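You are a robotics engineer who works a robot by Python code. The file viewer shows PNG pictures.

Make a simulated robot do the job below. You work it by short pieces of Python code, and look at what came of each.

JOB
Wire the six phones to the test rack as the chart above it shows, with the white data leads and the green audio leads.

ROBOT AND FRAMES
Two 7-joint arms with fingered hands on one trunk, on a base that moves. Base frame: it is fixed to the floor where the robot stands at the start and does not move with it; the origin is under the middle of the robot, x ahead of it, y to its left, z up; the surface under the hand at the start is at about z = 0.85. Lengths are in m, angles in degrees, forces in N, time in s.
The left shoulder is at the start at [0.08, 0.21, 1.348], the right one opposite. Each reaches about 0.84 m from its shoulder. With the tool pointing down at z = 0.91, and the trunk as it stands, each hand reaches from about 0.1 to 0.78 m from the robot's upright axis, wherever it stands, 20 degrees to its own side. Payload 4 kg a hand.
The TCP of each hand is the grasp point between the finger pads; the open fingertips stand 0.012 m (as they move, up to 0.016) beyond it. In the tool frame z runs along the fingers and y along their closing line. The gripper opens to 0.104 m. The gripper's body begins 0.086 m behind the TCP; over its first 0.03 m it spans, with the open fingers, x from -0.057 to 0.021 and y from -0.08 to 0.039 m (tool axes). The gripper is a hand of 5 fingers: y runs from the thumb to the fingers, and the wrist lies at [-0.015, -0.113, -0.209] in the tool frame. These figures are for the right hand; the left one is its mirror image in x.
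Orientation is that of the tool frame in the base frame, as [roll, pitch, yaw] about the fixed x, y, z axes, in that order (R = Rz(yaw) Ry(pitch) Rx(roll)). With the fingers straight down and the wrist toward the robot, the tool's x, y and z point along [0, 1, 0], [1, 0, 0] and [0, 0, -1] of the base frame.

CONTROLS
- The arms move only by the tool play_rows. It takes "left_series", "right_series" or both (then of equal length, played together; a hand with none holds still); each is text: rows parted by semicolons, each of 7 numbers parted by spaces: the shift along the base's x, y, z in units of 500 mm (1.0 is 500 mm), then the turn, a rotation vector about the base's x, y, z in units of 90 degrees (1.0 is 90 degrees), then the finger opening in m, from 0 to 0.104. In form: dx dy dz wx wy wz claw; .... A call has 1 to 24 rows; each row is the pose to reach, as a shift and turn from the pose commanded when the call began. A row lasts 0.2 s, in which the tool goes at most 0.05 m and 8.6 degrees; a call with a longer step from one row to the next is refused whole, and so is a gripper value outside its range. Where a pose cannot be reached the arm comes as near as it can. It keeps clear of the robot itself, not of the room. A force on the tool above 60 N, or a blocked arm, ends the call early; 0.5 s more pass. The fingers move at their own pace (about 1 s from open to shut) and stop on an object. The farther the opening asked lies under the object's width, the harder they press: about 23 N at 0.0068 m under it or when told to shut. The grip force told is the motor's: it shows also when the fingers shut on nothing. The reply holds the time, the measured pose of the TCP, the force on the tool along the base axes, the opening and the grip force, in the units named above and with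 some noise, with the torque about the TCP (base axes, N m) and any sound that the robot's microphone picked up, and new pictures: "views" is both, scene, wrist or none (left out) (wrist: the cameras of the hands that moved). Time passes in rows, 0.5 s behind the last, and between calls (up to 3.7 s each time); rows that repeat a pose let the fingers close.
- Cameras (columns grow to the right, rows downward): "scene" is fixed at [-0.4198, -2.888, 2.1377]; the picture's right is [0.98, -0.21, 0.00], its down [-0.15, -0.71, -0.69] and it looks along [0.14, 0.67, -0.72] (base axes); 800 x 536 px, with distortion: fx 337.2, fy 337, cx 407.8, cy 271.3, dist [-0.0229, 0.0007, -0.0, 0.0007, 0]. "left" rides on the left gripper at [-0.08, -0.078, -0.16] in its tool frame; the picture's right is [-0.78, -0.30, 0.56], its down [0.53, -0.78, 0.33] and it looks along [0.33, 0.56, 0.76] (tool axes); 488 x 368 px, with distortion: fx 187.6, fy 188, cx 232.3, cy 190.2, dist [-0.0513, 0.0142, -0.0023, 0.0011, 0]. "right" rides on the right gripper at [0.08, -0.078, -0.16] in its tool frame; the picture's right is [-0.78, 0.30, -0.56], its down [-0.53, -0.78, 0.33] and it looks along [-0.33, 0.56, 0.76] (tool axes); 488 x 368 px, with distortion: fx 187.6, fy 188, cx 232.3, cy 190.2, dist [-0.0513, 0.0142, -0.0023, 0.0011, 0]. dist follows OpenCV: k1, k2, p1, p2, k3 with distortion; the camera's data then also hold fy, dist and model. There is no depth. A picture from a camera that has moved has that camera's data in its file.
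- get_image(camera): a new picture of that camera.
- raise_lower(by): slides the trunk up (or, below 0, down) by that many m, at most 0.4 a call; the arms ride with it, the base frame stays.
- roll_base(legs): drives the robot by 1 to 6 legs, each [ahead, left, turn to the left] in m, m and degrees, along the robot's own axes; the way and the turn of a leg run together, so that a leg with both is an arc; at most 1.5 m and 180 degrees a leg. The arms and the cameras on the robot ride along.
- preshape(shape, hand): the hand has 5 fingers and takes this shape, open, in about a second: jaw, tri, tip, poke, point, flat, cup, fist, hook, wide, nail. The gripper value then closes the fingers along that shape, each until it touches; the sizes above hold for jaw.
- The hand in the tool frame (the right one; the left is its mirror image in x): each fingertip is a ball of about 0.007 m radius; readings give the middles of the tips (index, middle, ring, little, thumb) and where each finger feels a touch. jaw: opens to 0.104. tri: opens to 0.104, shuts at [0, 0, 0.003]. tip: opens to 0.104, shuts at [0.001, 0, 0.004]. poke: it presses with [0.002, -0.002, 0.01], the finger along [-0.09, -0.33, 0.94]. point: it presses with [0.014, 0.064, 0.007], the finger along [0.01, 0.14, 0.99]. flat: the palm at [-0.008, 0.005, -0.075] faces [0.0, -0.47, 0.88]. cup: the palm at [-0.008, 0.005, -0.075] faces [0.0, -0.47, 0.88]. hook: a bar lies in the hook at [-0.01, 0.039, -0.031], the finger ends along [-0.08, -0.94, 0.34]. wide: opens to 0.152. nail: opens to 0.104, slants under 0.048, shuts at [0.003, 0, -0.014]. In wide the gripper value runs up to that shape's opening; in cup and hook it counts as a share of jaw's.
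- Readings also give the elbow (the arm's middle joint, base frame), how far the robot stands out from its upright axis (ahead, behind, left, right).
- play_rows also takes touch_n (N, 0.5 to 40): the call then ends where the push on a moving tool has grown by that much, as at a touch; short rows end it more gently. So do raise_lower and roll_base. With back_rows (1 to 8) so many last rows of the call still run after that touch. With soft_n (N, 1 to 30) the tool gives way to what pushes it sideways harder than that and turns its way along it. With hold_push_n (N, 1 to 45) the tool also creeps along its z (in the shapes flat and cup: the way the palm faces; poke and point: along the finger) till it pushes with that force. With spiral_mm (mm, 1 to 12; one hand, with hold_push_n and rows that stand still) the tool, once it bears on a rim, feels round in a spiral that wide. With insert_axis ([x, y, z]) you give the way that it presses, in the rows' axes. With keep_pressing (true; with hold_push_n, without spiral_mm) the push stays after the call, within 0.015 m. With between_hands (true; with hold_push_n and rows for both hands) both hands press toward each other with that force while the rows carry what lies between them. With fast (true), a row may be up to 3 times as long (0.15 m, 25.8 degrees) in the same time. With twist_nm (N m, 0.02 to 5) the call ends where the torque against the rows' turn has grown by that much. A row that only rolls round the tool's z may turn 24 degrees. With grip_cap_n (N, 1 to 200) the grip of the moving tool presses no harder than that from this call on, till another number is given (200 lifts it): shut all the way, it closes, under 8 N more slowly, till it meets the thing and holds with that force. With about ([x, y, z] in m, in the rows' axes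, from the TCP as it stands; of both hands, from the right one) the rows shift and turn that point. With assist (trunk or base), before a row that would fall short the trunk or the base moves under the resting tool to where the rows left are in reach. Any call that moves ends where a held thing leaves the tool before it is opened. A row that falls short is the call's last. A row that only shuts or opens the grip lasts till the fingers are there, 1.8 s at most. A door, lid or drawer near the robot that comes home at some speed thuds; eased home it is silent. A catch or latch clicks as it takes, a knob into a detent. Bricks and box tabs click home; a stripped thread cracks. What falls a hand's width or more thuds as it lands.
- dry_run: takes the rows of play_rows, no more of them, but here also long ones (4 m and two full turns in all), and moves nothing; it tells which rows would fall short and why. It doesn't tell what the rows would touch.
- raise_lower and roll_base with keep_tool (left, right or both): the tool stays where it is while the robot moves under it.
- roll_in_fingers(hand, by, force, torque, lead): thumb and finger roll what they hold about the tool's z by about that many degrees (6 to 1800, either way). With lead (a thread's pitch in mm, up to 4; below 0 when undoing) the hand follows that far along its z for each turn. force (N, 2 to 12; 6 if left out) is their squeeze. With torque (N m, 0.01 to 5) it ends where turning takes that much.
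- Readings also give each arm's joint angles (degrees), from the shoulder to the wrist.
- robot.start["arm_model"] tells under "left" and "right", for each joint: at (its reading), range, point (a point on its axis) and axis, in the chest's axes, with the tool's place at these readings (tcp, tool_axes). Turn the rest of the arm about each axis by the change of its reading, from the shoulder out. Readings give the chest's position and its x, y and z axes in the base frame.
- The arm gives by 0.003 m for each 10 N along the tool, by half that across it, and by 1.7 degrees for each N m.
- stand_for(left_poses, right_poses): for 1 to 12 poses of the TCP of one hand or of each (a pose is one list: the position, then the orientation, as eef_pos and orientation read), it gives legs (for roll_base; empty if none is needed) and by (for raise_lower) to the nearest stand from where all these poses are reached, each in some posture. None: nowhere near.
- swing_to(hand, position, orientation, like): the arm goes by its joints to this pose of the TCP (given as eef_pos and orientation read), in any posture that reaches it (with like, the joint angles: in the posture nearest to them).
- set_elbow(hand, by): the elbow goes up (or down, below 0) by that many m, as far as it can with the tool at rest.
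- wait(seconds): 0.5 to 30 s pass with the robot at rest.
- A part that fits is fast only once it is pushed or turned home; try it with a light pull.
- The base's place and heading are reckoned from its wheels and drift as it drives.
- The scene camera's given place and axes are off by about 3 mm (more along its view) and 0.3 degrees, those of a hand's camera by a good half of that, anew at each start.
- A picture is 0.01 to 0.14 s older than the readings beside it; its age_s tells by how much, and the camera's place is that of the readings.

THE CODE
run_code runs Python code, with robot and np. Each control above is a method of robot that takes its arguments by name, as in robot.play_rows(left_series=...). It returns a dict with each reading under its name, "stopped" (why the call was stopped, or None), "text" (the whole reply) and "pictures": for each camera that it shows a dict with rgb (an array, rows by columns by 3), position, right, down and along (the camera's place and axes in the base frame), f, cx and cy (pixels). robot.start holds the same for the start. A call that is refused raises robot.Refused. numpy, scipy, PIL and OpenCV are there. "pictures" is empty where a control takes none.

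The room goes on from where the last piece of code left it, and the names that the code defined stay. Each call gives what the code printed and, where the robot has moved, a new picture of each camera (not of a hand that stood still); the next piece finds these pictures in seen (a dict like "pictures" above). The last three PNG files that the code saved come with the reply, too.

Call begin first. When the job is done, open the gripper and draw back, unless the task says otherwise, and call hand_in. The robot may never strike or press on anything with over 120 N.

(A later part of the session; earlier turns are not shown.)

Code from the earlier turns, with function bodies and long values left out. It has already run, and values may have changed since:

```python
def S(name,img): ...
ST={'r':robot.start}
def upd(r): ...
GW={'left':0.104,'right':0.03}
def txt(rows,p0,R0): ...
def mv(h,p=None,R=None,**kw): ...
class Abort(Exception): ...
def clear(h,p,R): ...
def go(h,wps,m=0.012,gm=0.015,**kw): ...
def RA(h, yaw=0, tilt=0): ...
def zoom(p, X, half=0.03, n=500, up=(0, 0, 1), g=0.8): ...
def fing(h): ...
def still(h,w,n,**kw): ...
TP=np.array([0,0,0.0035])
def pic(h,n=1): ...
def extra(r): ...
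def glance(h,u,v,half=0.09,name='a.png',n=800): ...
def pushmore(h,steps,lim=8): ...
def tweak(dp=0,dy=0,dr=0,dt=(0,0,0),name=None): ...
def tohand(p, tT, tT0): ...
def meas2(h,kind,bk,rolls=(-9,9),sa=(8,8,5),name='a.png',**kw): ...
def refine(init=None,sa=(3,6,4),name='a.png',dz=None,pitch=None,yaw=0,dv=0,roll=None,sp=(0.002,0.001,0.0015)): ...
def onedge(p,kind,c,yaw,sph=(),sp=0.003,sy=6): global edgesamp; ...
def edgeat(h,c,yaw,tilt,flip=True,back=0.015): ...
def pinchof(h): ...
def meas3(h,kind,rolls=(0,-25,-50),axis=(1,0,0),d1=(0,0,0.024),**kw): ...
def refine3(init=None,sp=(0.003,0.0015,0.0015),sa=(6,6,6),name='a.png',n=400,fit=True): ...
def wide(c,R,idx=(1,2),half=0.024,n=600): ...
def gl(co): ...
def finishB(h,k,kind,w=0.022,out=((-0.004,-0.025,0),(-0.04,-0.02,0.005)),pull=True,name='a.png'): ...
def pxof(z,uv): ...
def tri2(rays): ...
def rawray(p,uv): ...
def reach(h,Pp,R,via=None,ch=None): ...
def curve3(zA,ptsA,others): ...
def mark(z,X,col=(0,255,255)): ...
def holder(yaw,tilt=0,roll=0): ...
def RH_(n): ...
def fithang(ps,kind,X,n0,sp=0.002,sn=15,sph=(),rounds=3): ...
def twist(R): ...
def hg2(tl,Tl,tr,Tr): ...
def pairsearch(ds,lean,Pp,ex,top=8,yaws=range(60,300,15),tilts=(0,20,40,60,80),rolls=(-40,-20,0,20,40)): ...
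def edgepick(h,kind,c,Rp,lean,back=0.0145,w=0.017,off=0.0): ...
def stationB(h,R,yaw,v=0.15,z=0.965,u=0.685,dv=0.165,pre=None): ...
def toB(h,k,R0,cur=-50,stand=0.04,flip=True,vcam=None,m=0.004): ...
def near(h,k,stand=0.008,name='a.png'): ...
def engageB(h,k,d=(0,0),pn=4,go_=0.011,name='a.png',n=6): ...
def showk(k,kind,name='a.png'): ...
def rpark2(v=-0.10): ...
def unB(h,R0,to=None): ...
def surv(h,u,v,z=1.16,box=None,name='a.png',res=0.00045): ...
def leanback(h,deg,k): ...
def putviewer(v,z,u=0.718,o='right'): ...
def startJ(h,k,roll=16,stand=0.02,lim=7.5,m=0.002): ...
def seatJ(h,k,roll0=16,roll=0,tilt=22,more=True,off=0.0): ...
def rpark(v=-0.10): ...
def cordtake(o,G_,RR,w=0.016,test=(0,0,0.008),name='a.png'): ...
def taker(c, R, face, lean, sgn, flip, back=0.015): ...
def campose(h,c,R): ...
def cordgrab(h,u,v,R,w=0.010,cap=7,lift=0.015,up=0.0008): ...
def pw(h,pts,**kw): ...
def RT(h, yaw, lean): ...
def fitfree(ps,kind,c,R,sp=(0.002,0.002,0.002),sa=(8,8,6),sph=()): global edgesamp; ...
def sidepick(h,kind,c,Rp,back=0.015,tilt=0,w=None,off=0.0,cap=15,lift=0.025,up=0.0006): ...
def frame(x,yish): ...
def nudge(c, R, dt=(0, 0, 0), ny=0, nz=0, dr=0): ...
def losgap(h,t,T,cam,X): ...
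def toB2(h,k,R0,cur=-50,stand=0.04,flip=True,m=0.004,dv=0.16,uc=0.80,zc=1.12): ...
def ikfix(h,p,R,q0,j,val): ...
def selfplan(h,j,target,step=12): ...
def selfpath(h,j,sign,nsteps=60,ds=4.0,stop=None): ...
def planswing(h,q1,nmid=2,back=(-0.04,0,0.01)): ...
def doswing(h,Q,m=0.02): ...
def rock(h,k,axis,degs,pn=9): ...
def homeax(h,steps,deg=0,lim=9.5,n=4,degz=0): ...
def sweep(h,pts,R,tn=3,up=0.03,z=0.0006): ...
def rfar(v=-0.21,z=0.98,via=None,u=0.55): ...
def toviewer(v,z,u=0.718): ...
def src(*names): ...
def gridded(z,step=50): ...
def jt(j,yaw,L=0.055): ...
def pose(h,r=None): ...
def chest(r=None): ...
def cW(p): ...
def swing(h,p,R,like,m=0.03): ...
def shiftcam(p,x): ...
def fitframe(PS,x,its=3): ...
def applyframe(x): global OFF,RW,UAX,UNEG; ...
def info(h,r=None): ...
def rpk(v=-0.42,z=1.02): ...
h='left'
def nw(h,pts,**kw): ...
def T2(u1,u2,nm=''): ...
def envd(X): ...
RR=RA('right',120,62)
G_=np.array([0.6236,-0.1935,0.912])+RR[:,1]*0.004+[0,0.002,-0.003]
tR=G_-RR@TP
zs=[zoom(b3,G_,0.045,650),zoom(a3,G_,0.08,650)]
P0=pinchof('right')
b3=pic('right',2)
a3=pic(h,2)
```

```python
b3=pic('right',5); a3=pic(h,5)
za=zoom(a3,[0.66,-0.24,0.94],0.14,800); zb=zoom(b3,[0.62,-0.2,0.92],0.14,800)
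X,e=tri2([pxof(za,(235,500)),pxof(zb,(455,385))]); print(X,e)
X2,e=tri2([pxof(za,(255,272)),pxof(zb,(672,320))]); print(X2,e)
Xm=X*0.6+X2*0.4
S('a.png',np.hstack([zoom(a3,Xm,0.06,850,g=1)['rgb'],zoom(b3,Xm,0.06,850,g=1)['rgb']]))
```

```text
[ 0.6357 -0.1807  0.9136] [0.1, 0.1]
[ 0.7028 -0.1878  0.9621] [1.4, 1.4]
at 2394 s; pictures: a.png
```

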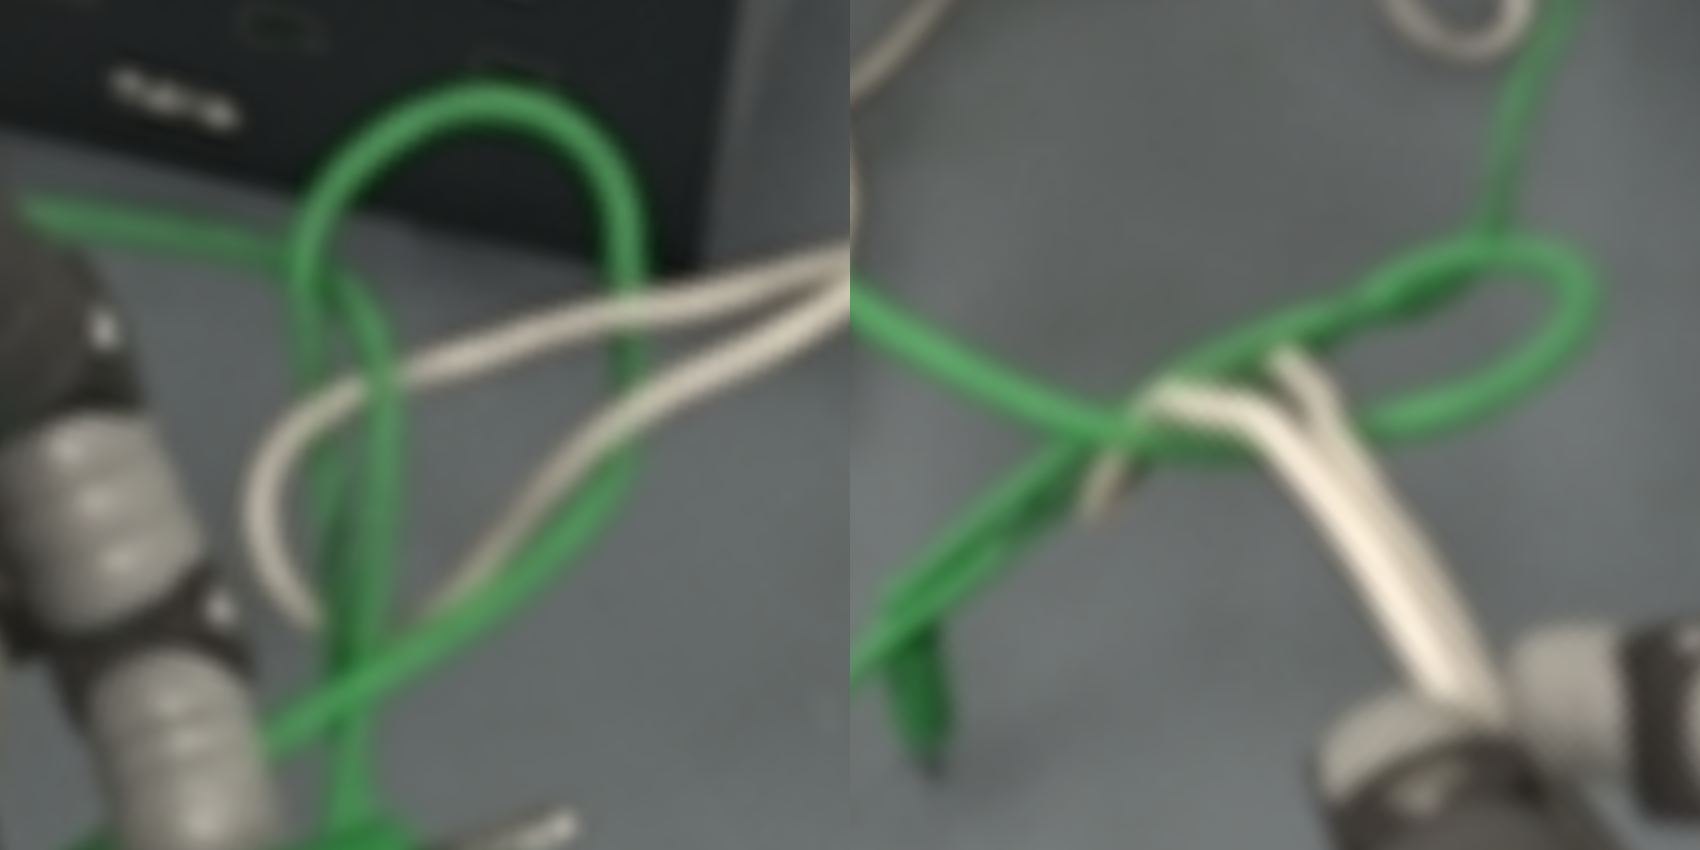

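```python
nw(h,[([0.56,-0.13,1.06],RA(h,-35,30)),([0.575,-0.07,1.11],RA(h,-10,38))],dl=0.01,da=3.5,hold=3,chunk=12); fing(h); info(h); fing('right')
b3=pic('right',2); a3=pic(h,2); S('a.png',np.hstack([zoom(b3,[0.62,-0.17,0.97],0.16,800)['rgb'],zoom(a3,[0.64,-0.2,0.94],0.14,800)['rgb']]))
```

```text
w 0.0021 g 8.1 idx [ -4.    6.6 -13.2] th [ -2.6 -11.6 -14.1] touch [[-0.001, 0.0015, -0.0093], None, None, None, [-0.0007, -0.0063, -0.0112]]
left p [ 0.5813 -0.0722  1.0972] x [-0.78  0.14 -0.61] z [ 0.6  -0.11 -0.79] F [-0.8 -0.4  0. ] w 0.0021 g 8.1 
   q [-39.7, -4.3, 24.3, 135.7, -39.4, -96.3, 91.8] elb [ 0.221 -0.096  1.041] stop None
  w 0.0 g 7.4 idx [1.7 5.3 5.3] th [  0.4 -10.1   3.3] touch None
at 2401 s; pictures: scene, left, a.png
```

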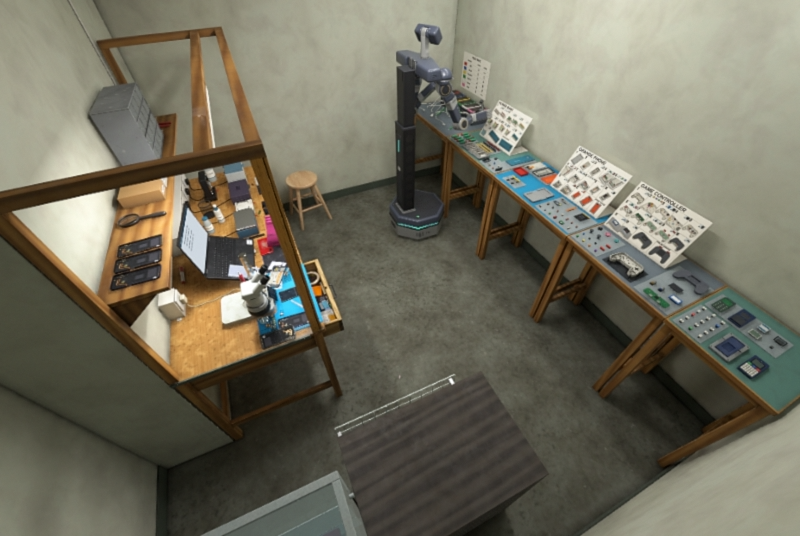

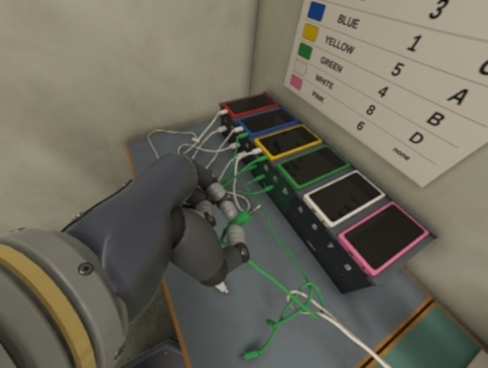

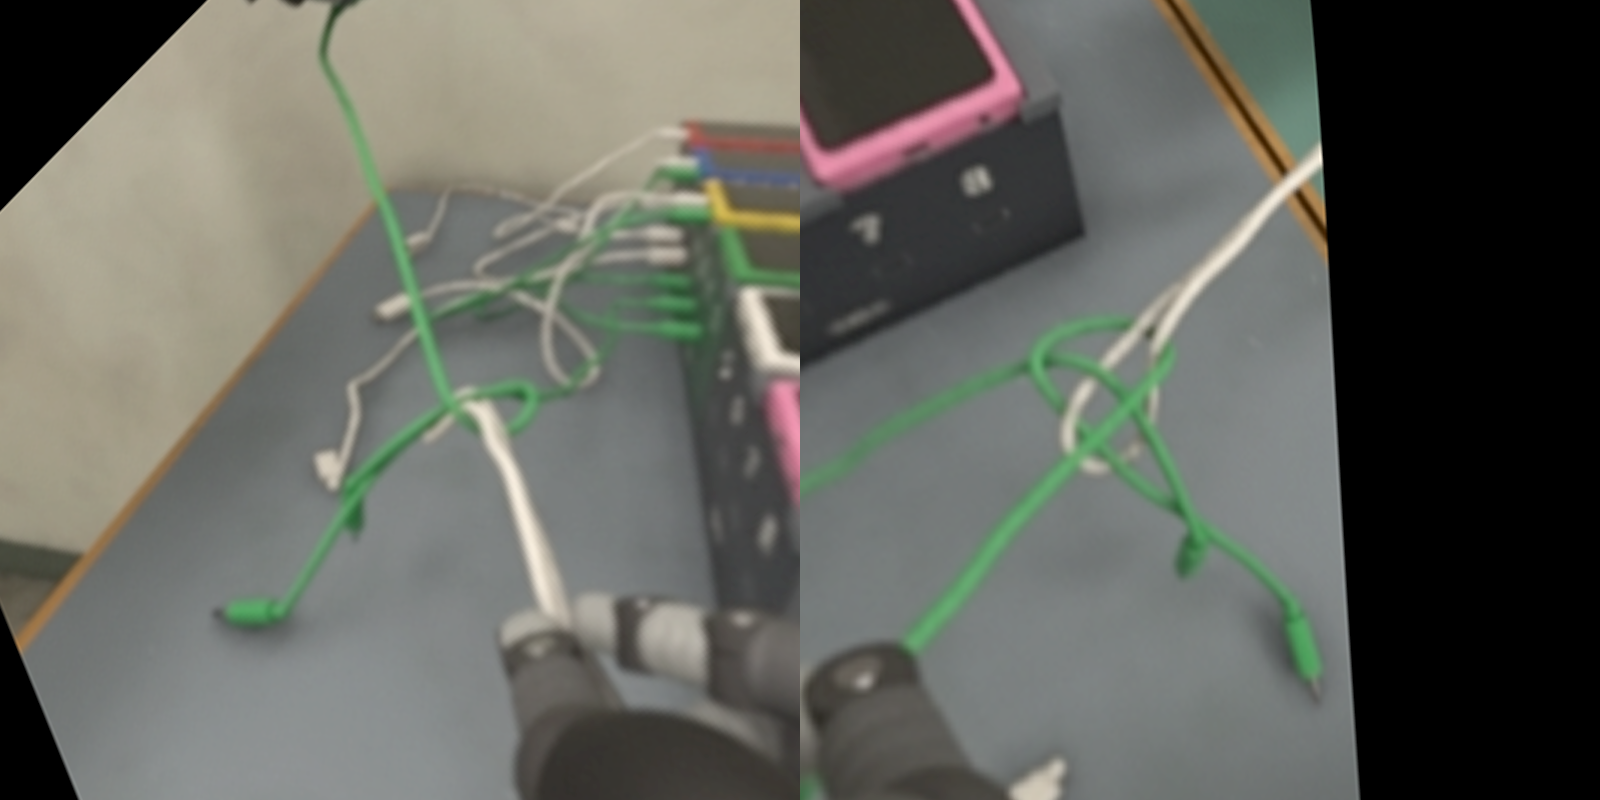

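```python
nw(h,[([0.565,-0.13,1.07],RA(h,-35,30)),([0.56,-0.20,1.04],RA(h,-55,28))],dl=0.012,da=4,hold=1,chunk=12); fing(h)
def both(dL,dR,dl=0.008,hold=2,**kw):
    n=int(np.ceil(max(np.linalg.norm(dL),np.linalg.norm(dR))/dl)); ser={}
    for hh,d in (('left',dL),('right',dR)):
        p0,R0=pose(hh); c_=min(clear(hh,p0+np.array(d)*s_,R0)[0] for s_ in (0.5,1))
        if c_<0.004: raise Abort(f'{hh} clearance {c_}')
        rows=[(p0+np.array(d)*min(i,n)/n,R0,GW[hh]) for i in range(1,n+1+hold)]; ser[hh+'_series']=txt(rows,p0,R0)
    t=robot.dry_run(**ser)['text']
    if 'short' in t: raise Abort(t)
    r=upd(robot.play_rows(views='none',**ser,**kw)); print(r['stopped']); return r
both([0,-0.045,0.04],[-0.015,-0.045,0.045]); fing(h); fing('right')
b3=pic('right',2); a3=pic(h,2); X=pinchof('right')+[-0.04,0.1,-0.05]; S('a.png',np.hstack([zoom(b3,X,0.14,800)['rgb'],zoom(a3,X,0.14,800)['rgb']]))
```

```text
w 0.0028 g 7.7 idx [ -3.1   5.7 -13.7] th [ -3.9 -12.  -15.1] touch [[-0.001, 0.0016, -0.0093], None, None, None, [0.0002, -0.007, -0.0087]]
None
  w 0.0032 g 7.2 idx [ -3.1   5.7 -13.7] th [ -3.9 -12.  -15.1] touch [[-0.0008, 0.0018, -0.0086], None, None, None, [-0.0005, -0.0068, -0.0073]]
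  w 0.0 g 7.1 idx [1.6 6.9 4.8] th [  0.4 -10.1   3.3] touch None
at 2412 s; pictures: scene, right, left, a.png
```

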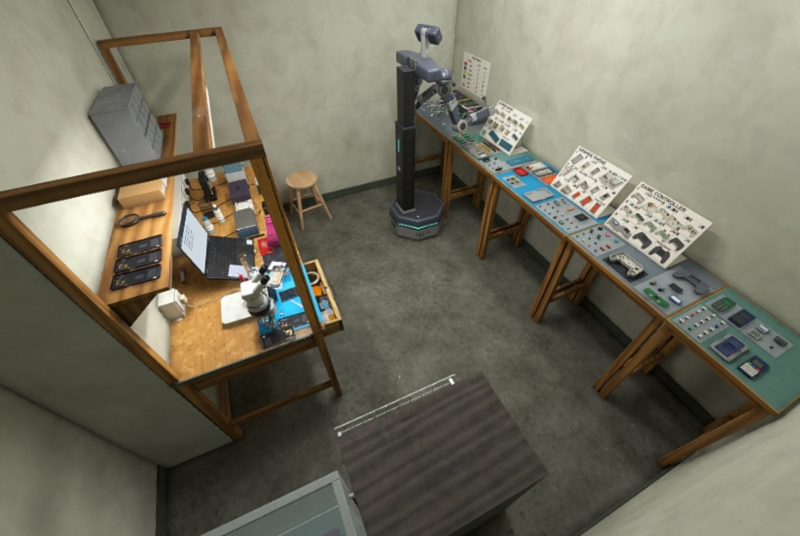

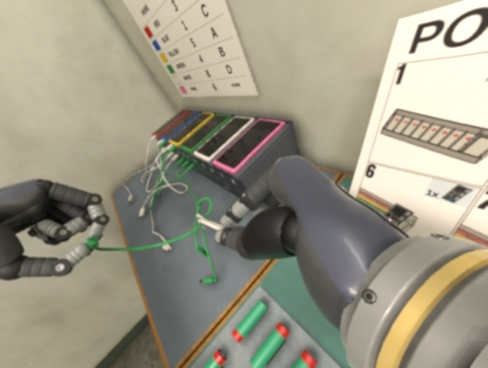

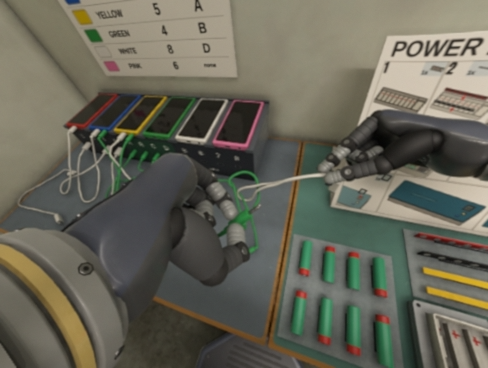

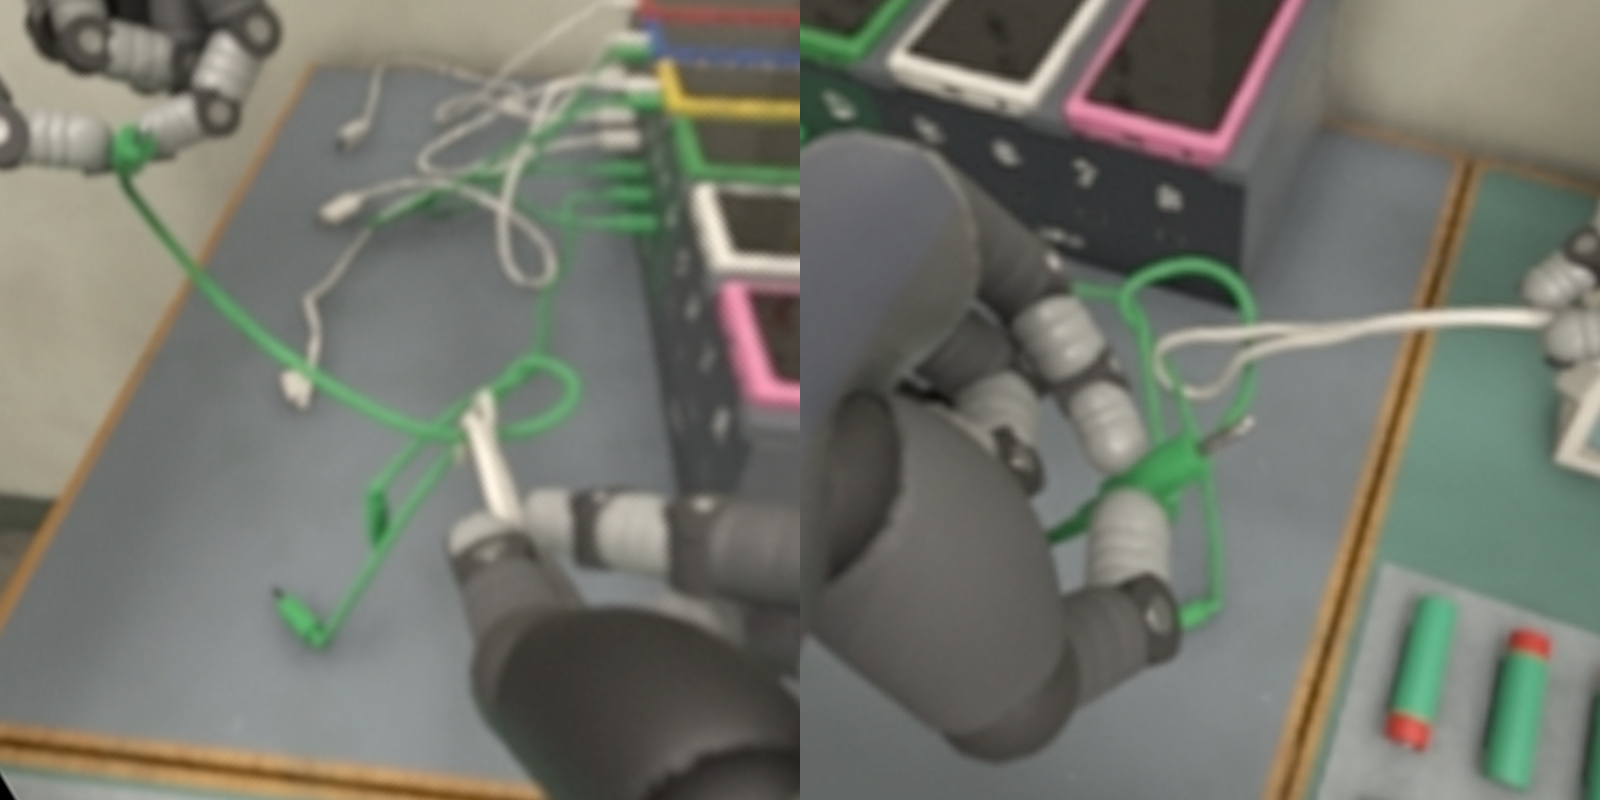

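```python
both([-0.005,-0.045,0.035],[-0.02,-0.045,0.04]); fing(h); fing('right')
b3=pic('right',3); a3=pic(h,3); X=pinchof('right')+[-0.02,0.11,-0.06]; S('a.png',np.hstack([zoom(b3,X,0.11,800)['rgb'],zoom(a3,X,0.11,800)['rgb']]))
```

```text
None
  w 0.0032 g 7.4 idx [ -3.1   5.7 -13.7] th [ -3.9 -12.  -15.1] touch [[-0.0005, 0.0011, -0.0087], None, None, None, [0.0003, -0.0071, -0.0081]]
  w 0.0 g 6.9 idx [1.6 6.9 4.8] th [  0.4 -10.1   3.3] touch None
at 2415 s; pictures: scene, right, left, a.png
```

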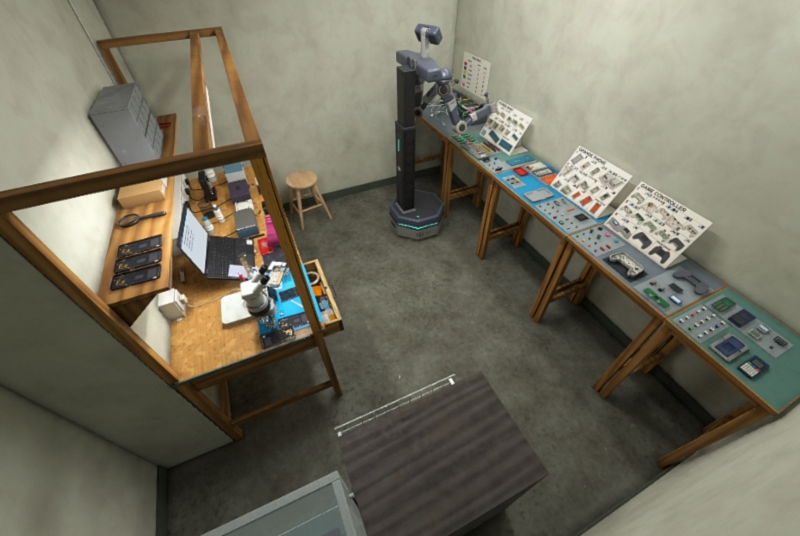

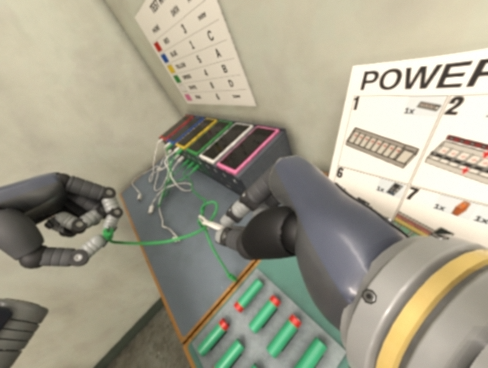

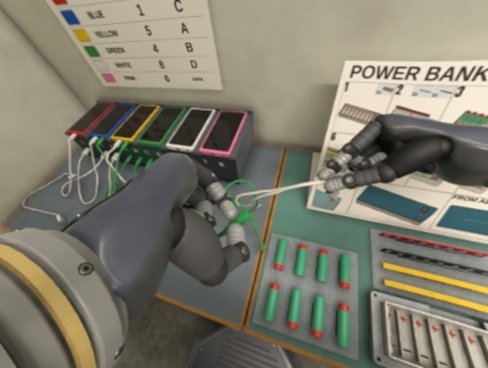

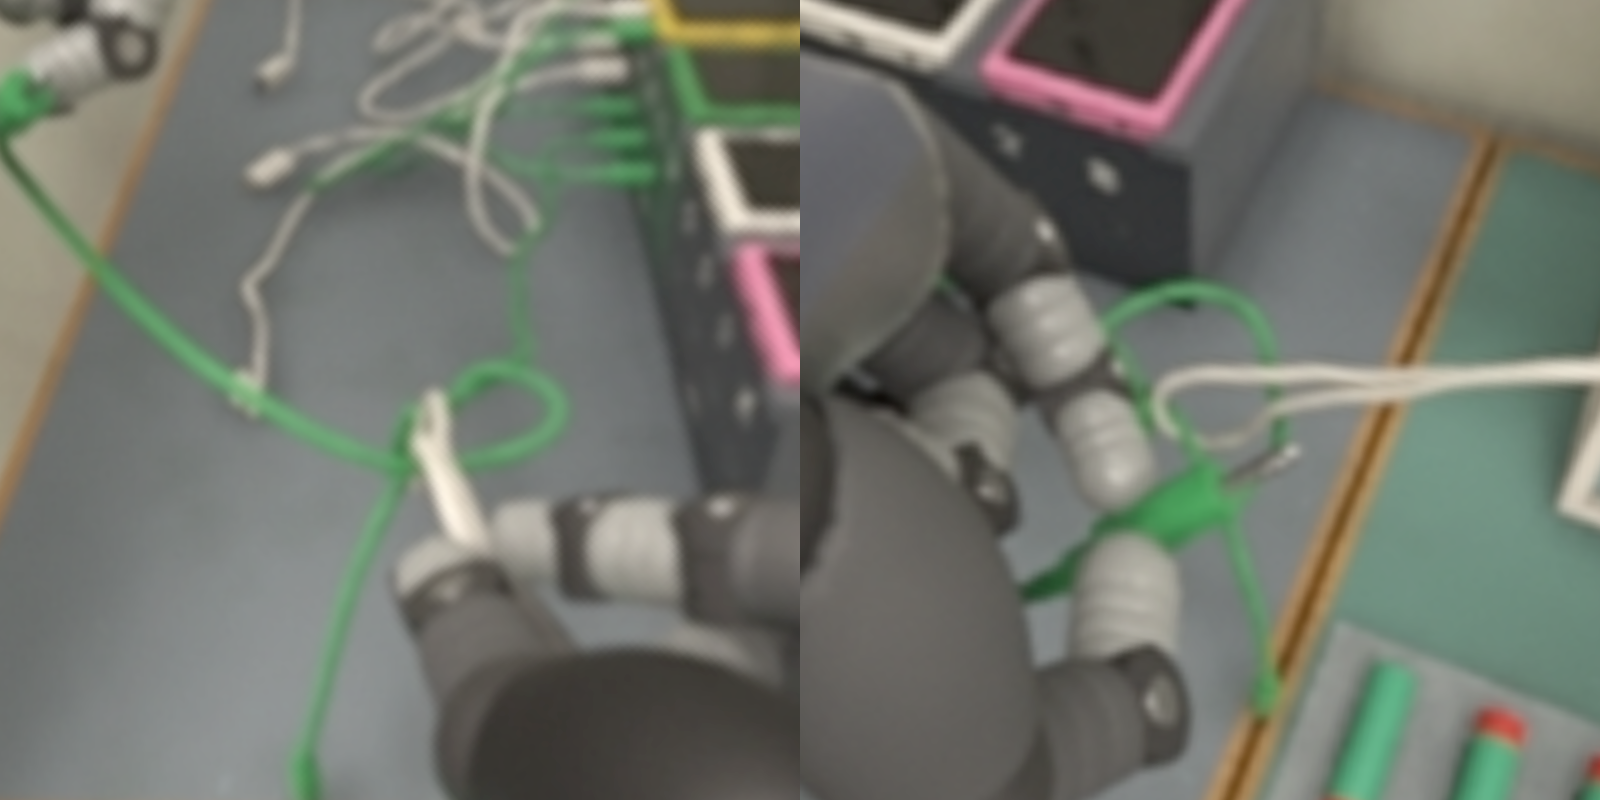

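```python
both([-0.01,-0.025,0.035],[-0.02,-0.025,0.04]); fing(h); fing('right'); print(ST['r']['text'][-300:])
b3=pic('right',3); a3=pic(h,3); X=pinchof('right')+[-0.02,0.11,-0.06]; S('a.png',np.hstack([zoom(b3,X,0.11,800)['rgb'],zoom(a3,X,0.11,800)['rgb']]))
```

```text
None
  w 0.0032 g 8.2 idx [ -3.6   7.1 -13.3] th [ -1.3 -11.9 -14.9] touch [[-0.0016, 0.0019, -0.0092], None, None, None, [0.0002, -0.0073, -0.0083]]
  w 0.0 g 7.2 idx [1.6 6.9 4.8] th [  0.4 -10.1   3.3] touch None
 z of: [150.0, -80.0]
trunk travel left (down, up): [-0.712, 0.128]
robot x, y, heading: [0.2399, -0.2845, 11.9]
stands out: [0.544, 0.27, 0.297, 0.35]
chest position: [0.2445, -0.2825, 1.3373]
chest axes: [[0.9792, 0.2028, -0.0021], [-0.2028, 0.9792, 0.0007], [0.0022, -0.0003, 1.0]]
stops so far: 1
at 2418 s; pictures: scene, right, left, a.png
```

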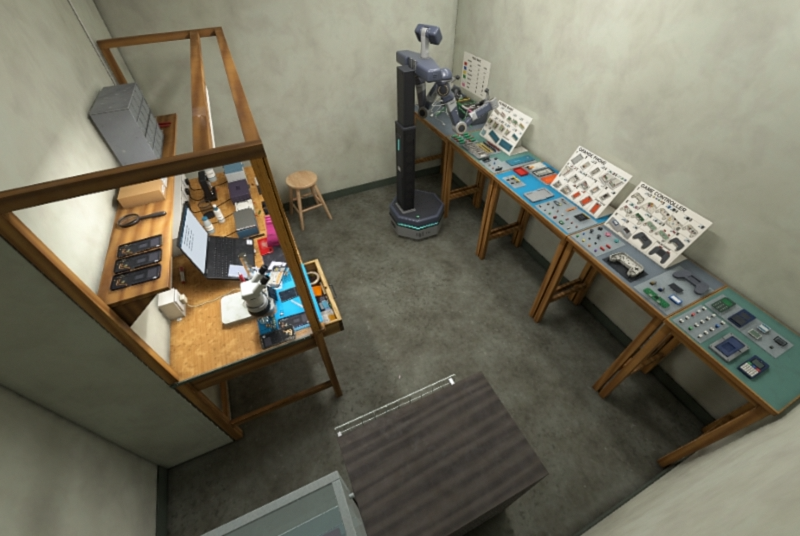

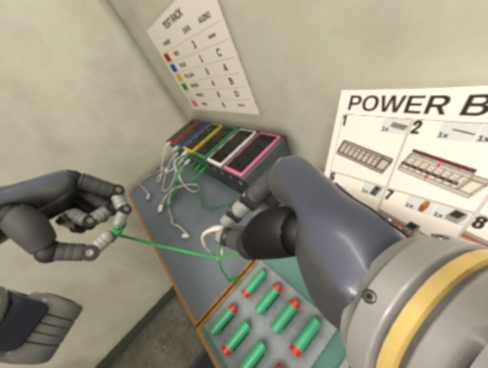

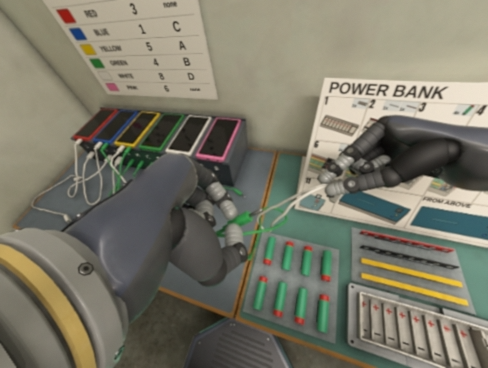

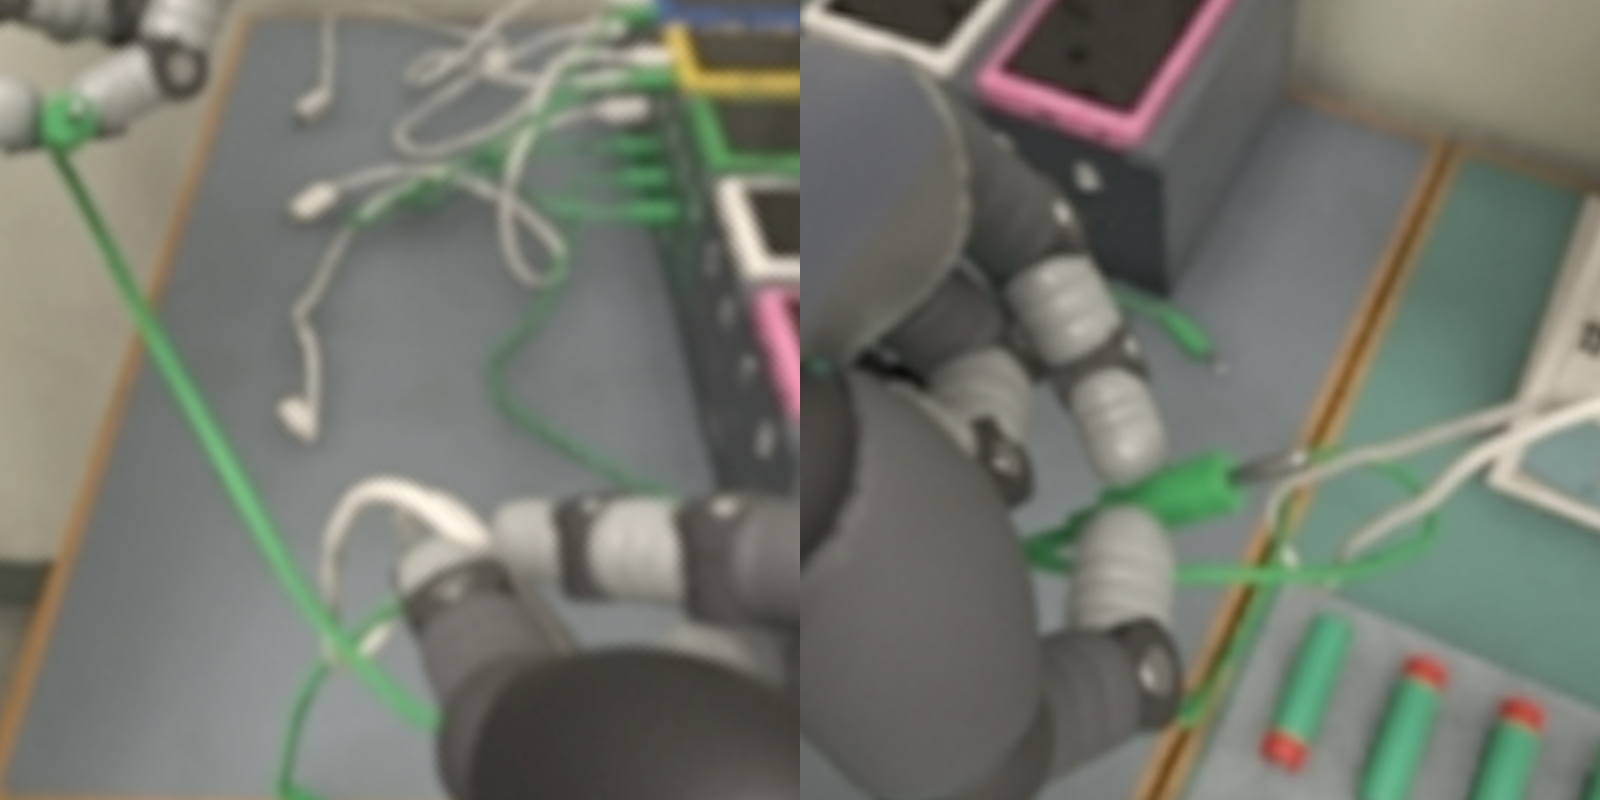

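```python
both([0.02,0.13,-0.06],[0.015,0.085,-0.055],dl=0.012); fing(h); fing('right')
nw(h,[([0.575,-0.10,1.07],RA(h,-20,20)),([0.585,-0.04,1.05],RA(h,10,15))],dl=0.01,da=3.5,hold=3,chunk=12); fing(h); info(h)
b3=pic('right',3); a3=pic(h,3); X=pinchof('right')+[-0.04,0.1,-0.06]; S('a.png',np.hstack([zoom(b3,X,0.12,800)['rgb'],zoom(a3,X,0.12,800)['rgb']]))
```

```text
None
  w 0.0029 g 8.1 idx [ -3.6   7.1 -13.3] th [ -2.  -12.  -15.4] touch [[-0.0009, 0.0019, -0.0091], None, None, None, [-0.0002, -0.007, -0.009]]
  w 0.0 g 7.4 idx [1.6 6.9 4.8] th [  0.4 -10.1   3.3] touch None
  w 0.002 g 8.0 idx [ -4.1   7.4 -13. ] th [ -2.2 -11.4 -14.1] touch [[0.0004, 0.0014, -0.0092], None, None, None, [0.0, -0.0068, -0.0081]]
left p [ 0.5853 -0.0377  1.0356] x [-0.95 -0.17 -0.26] z [ 0.26  0.05 -0.97] F [ 0.   0.1 -0.2] w 0.002 g 8.0 
   q [-37.2, 15.7, 32.1, 112.6, -53.0, -111.7, 84.2] elb [ 0.3   -0.163  1.044] stop None
at 2430 s; pictures: scene, right, left, a.png
```

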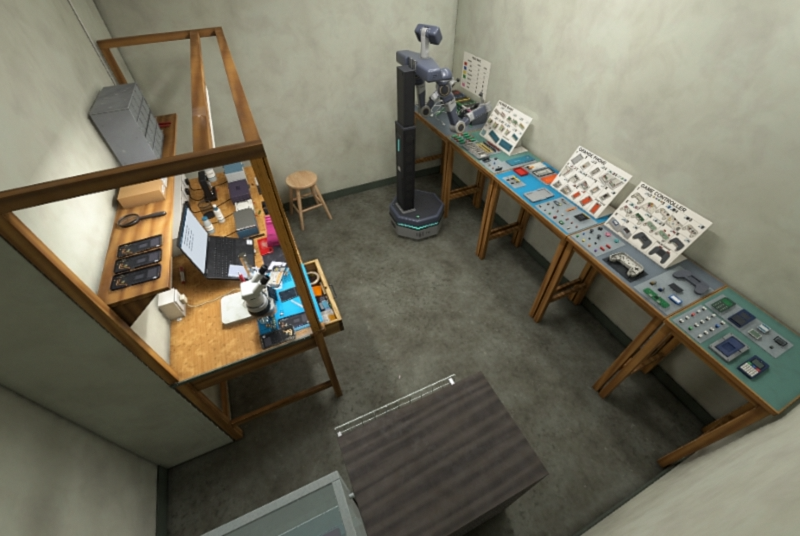

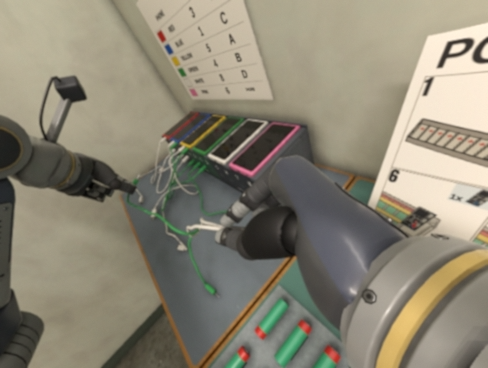

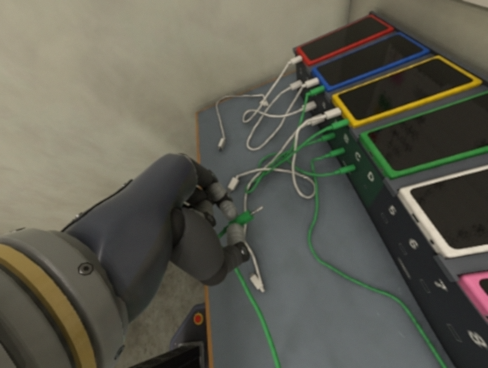

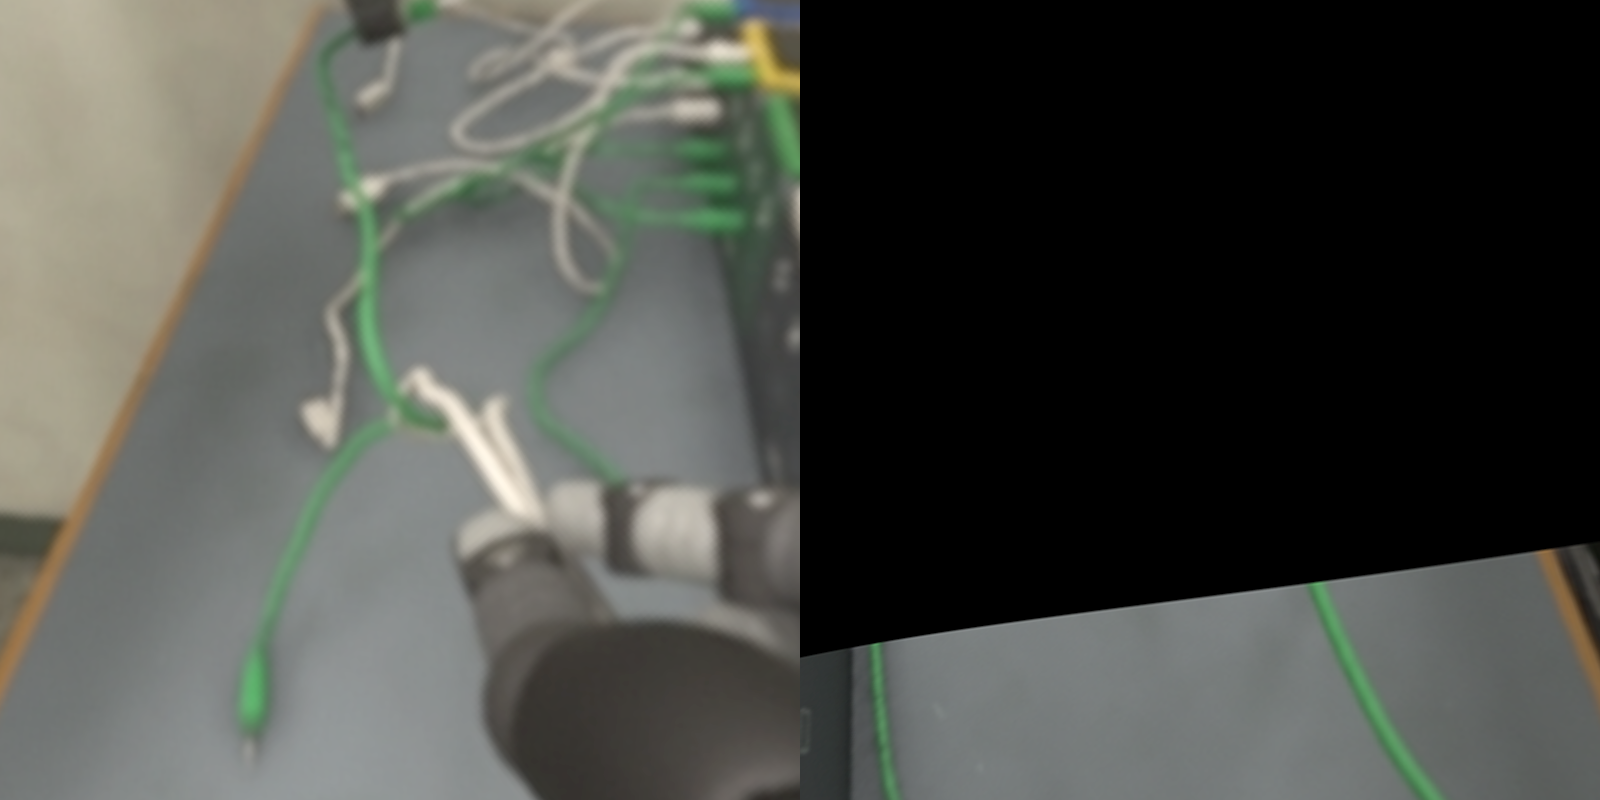

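```python
nw(h,[([0.60,0.02,1.04],RA(h,25,15))],dl=0.006,da=3,hold=3,chunk=12); fing(h); info(h); fing('right')
b3=pic('right',3); X=pinchof('right')+[-0.04,0.12,-0.06]; S('a.png',np.hstack([zoom(b3,X,0.10,800)['rgb'],zoom(pic(h,2),pinchof(h),0.03,800)['rgb']]))
```

```text
w 0.002 g 8.2 idx [ -4.1   7.4 -13. ] th [ -2.2 -11.4 -14.1] touch [[0.0, 0.0016, -0.0094], None, None, None, [0.0006, -0.007, -0.008]]
left p [0.6003 0.0199 1.0242] x [-0.88 -0.41 -0.26] z [ 0.23  0.11 -0.97] F [ 0.2 -0.6  0.1] w 0.002 g 8.2 
   q [-27.9, 23.6, 36.1, 102.1, -57.6, -108.7, 88.3] elb [ 0.345 -0.178  1.058] stop None
  w 0.0 g 7.1 idx [1.6 6.9 4.8] th [  0.4 -10.1   3.3] touch None
at 2434 s; pictures: scene, left, a.png
```

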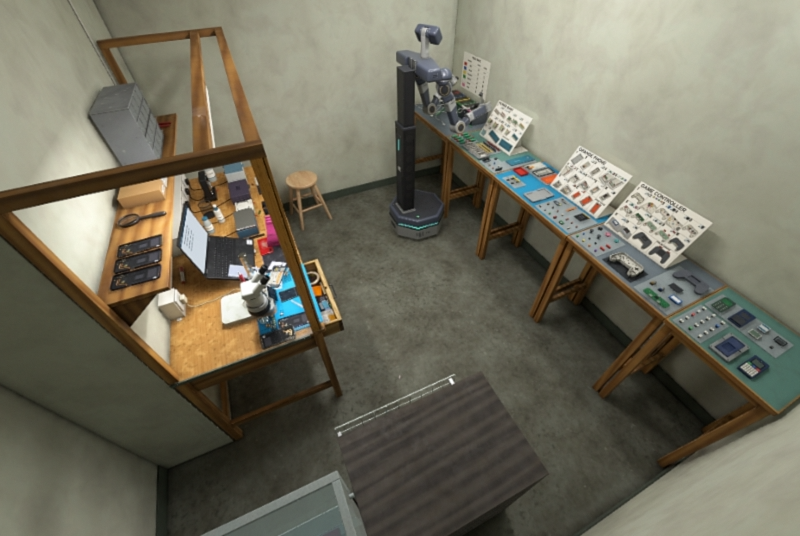

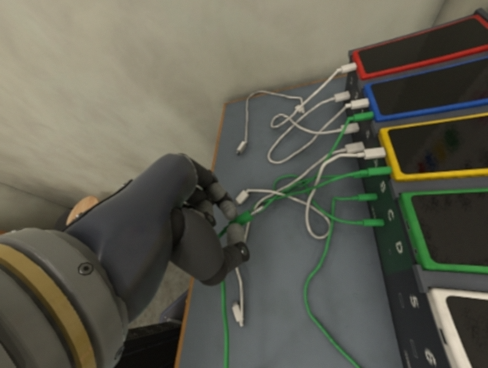

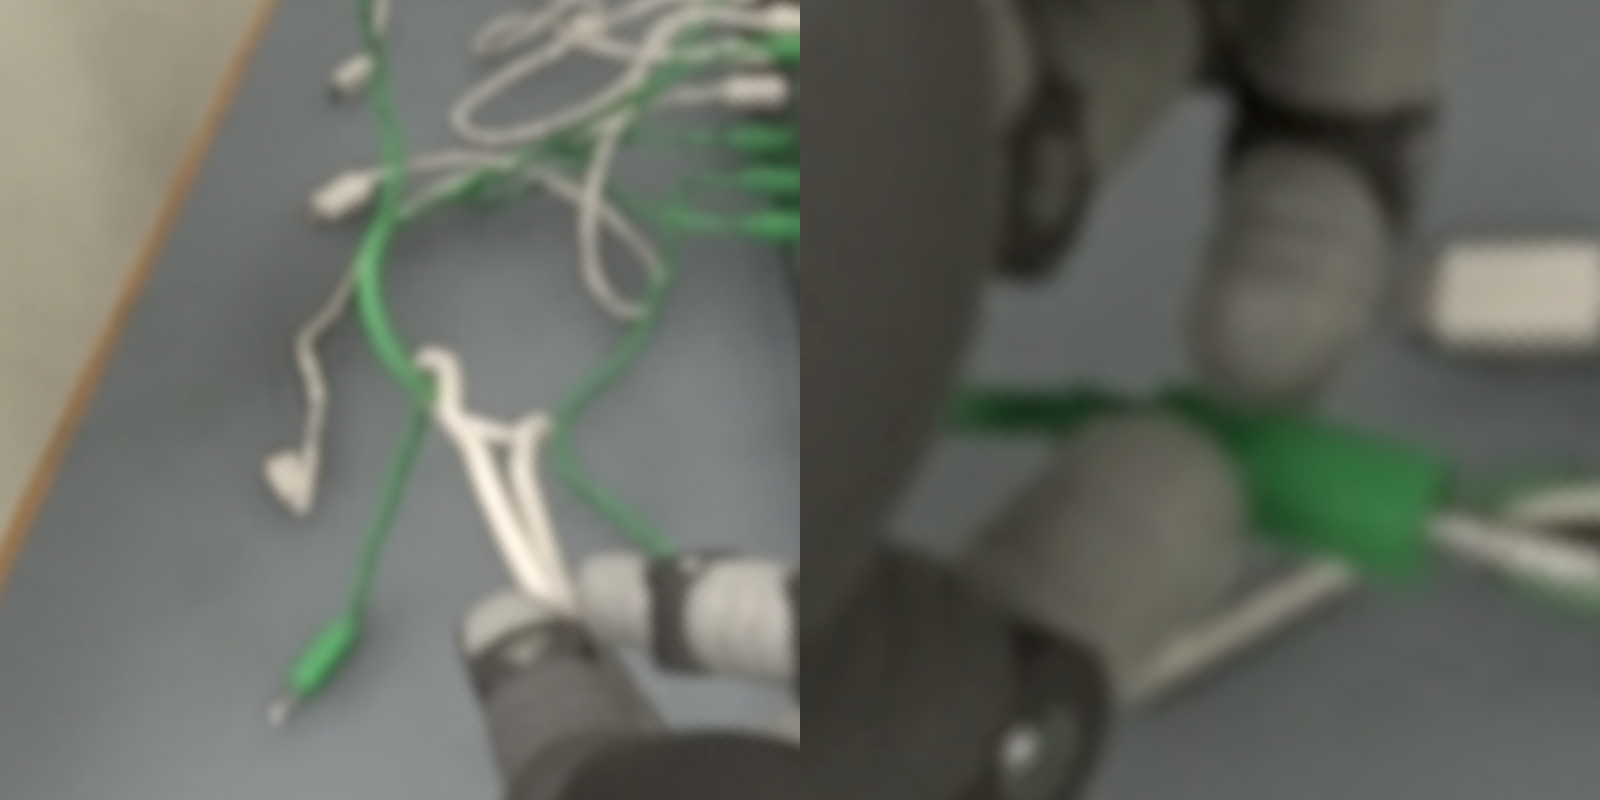

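```python
nw(h,[([0.61,0.08,1.03],RA(h,38,15))],dl=0.006,da=3,hold=3,chunk=12); fing(h); info(h); fing('right')
b3=pic('right',3); X=pinchof('right')+[-0.04,0.12,-0.06]; S('a.png',np.hstack([zoom(b3,X,0.10,800)['rgb'],zoom(pic(h,2),pinchof(h),0.03,800)['rgb']]))
```

```text
w 0.0024 g 7.6 idx [ -4.1   7.4 -13. ] th [ -2.5 -11.9 -14.8] touch [[0.0012, 0.0014, -0.0077], None, None, None, [0.0008, -0.0071, -0.0089]]
left p [0.6105 0.0812 1.0161] x [-0.76 -0.59 -0.26] z [ 0.2   0.16 -0.97] F [-0.6 -0.9 -0.4] w 0.0024 g 7.6 
   q [-17.6, 31.3, 38.8, 91.0, -62.0, -104.9, 93.0] elb [ 0.389 -0.169  1.074] stop None
  w 0.0 g 7.2 idx [1.6 6.9 4.8] th [  0.4 -10.1   3.3] touch None
at 2438 s; pictures: scene, left, a.png
```

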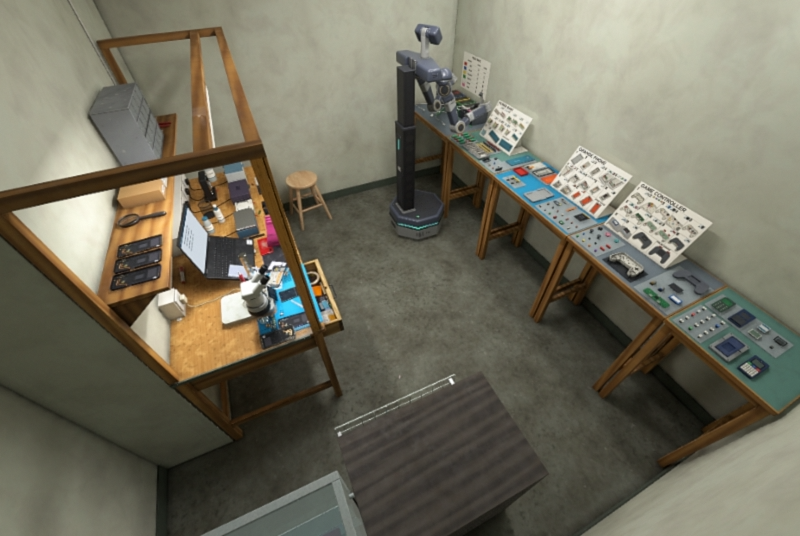

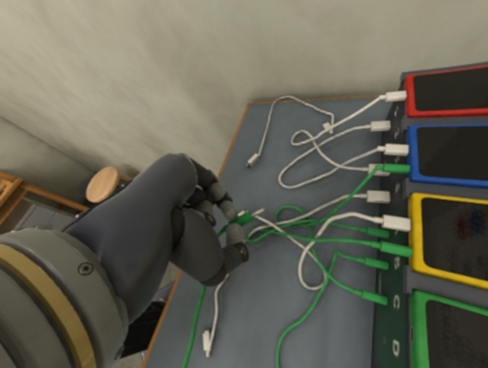

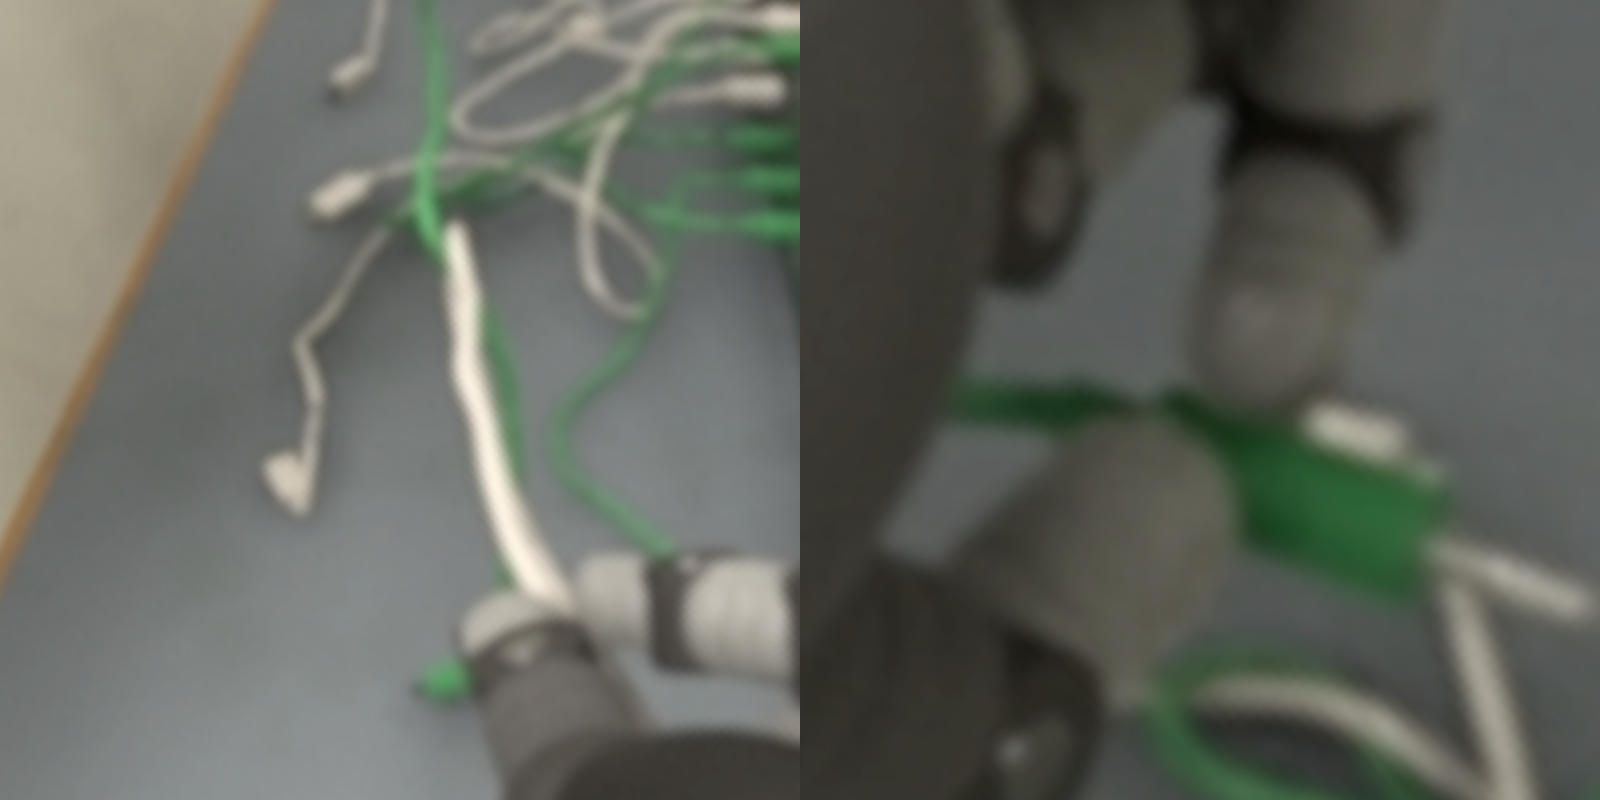

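```python
print(pinchof('right'))
both([-0.02,0.01,-0.06],[-0.02,0.03,-0.10],dl=0.008); fing(h); fing('right')
b3=pic('right',3); X=pinchof('right')+[-0.04,0.12,-0.06]; S('a.png',np.hstack([zoom(b3,X,0.10,800)['rgb'],zoom(pic(h,2),pinchof(h),0.03,800)['rgb']]))
```

```text
[ 0.6514 -0.3194  1.0595]
None
  w 0.0029 g 8.5 idx [ -4.3   6.8 -13.6] th [ -2.7 -12.2 -15.2] touch [[-0.0015, 0.0021, -0.0087], None, None, None, [-0.0015, -0.0075, -0.0089]]
  w 0.0 g 6.2 idx [1.6 6.9 4.8] th [  0.4 -10.1   3.3] touch None
at 2441 s; pictures: scene, right, left, a.png
```

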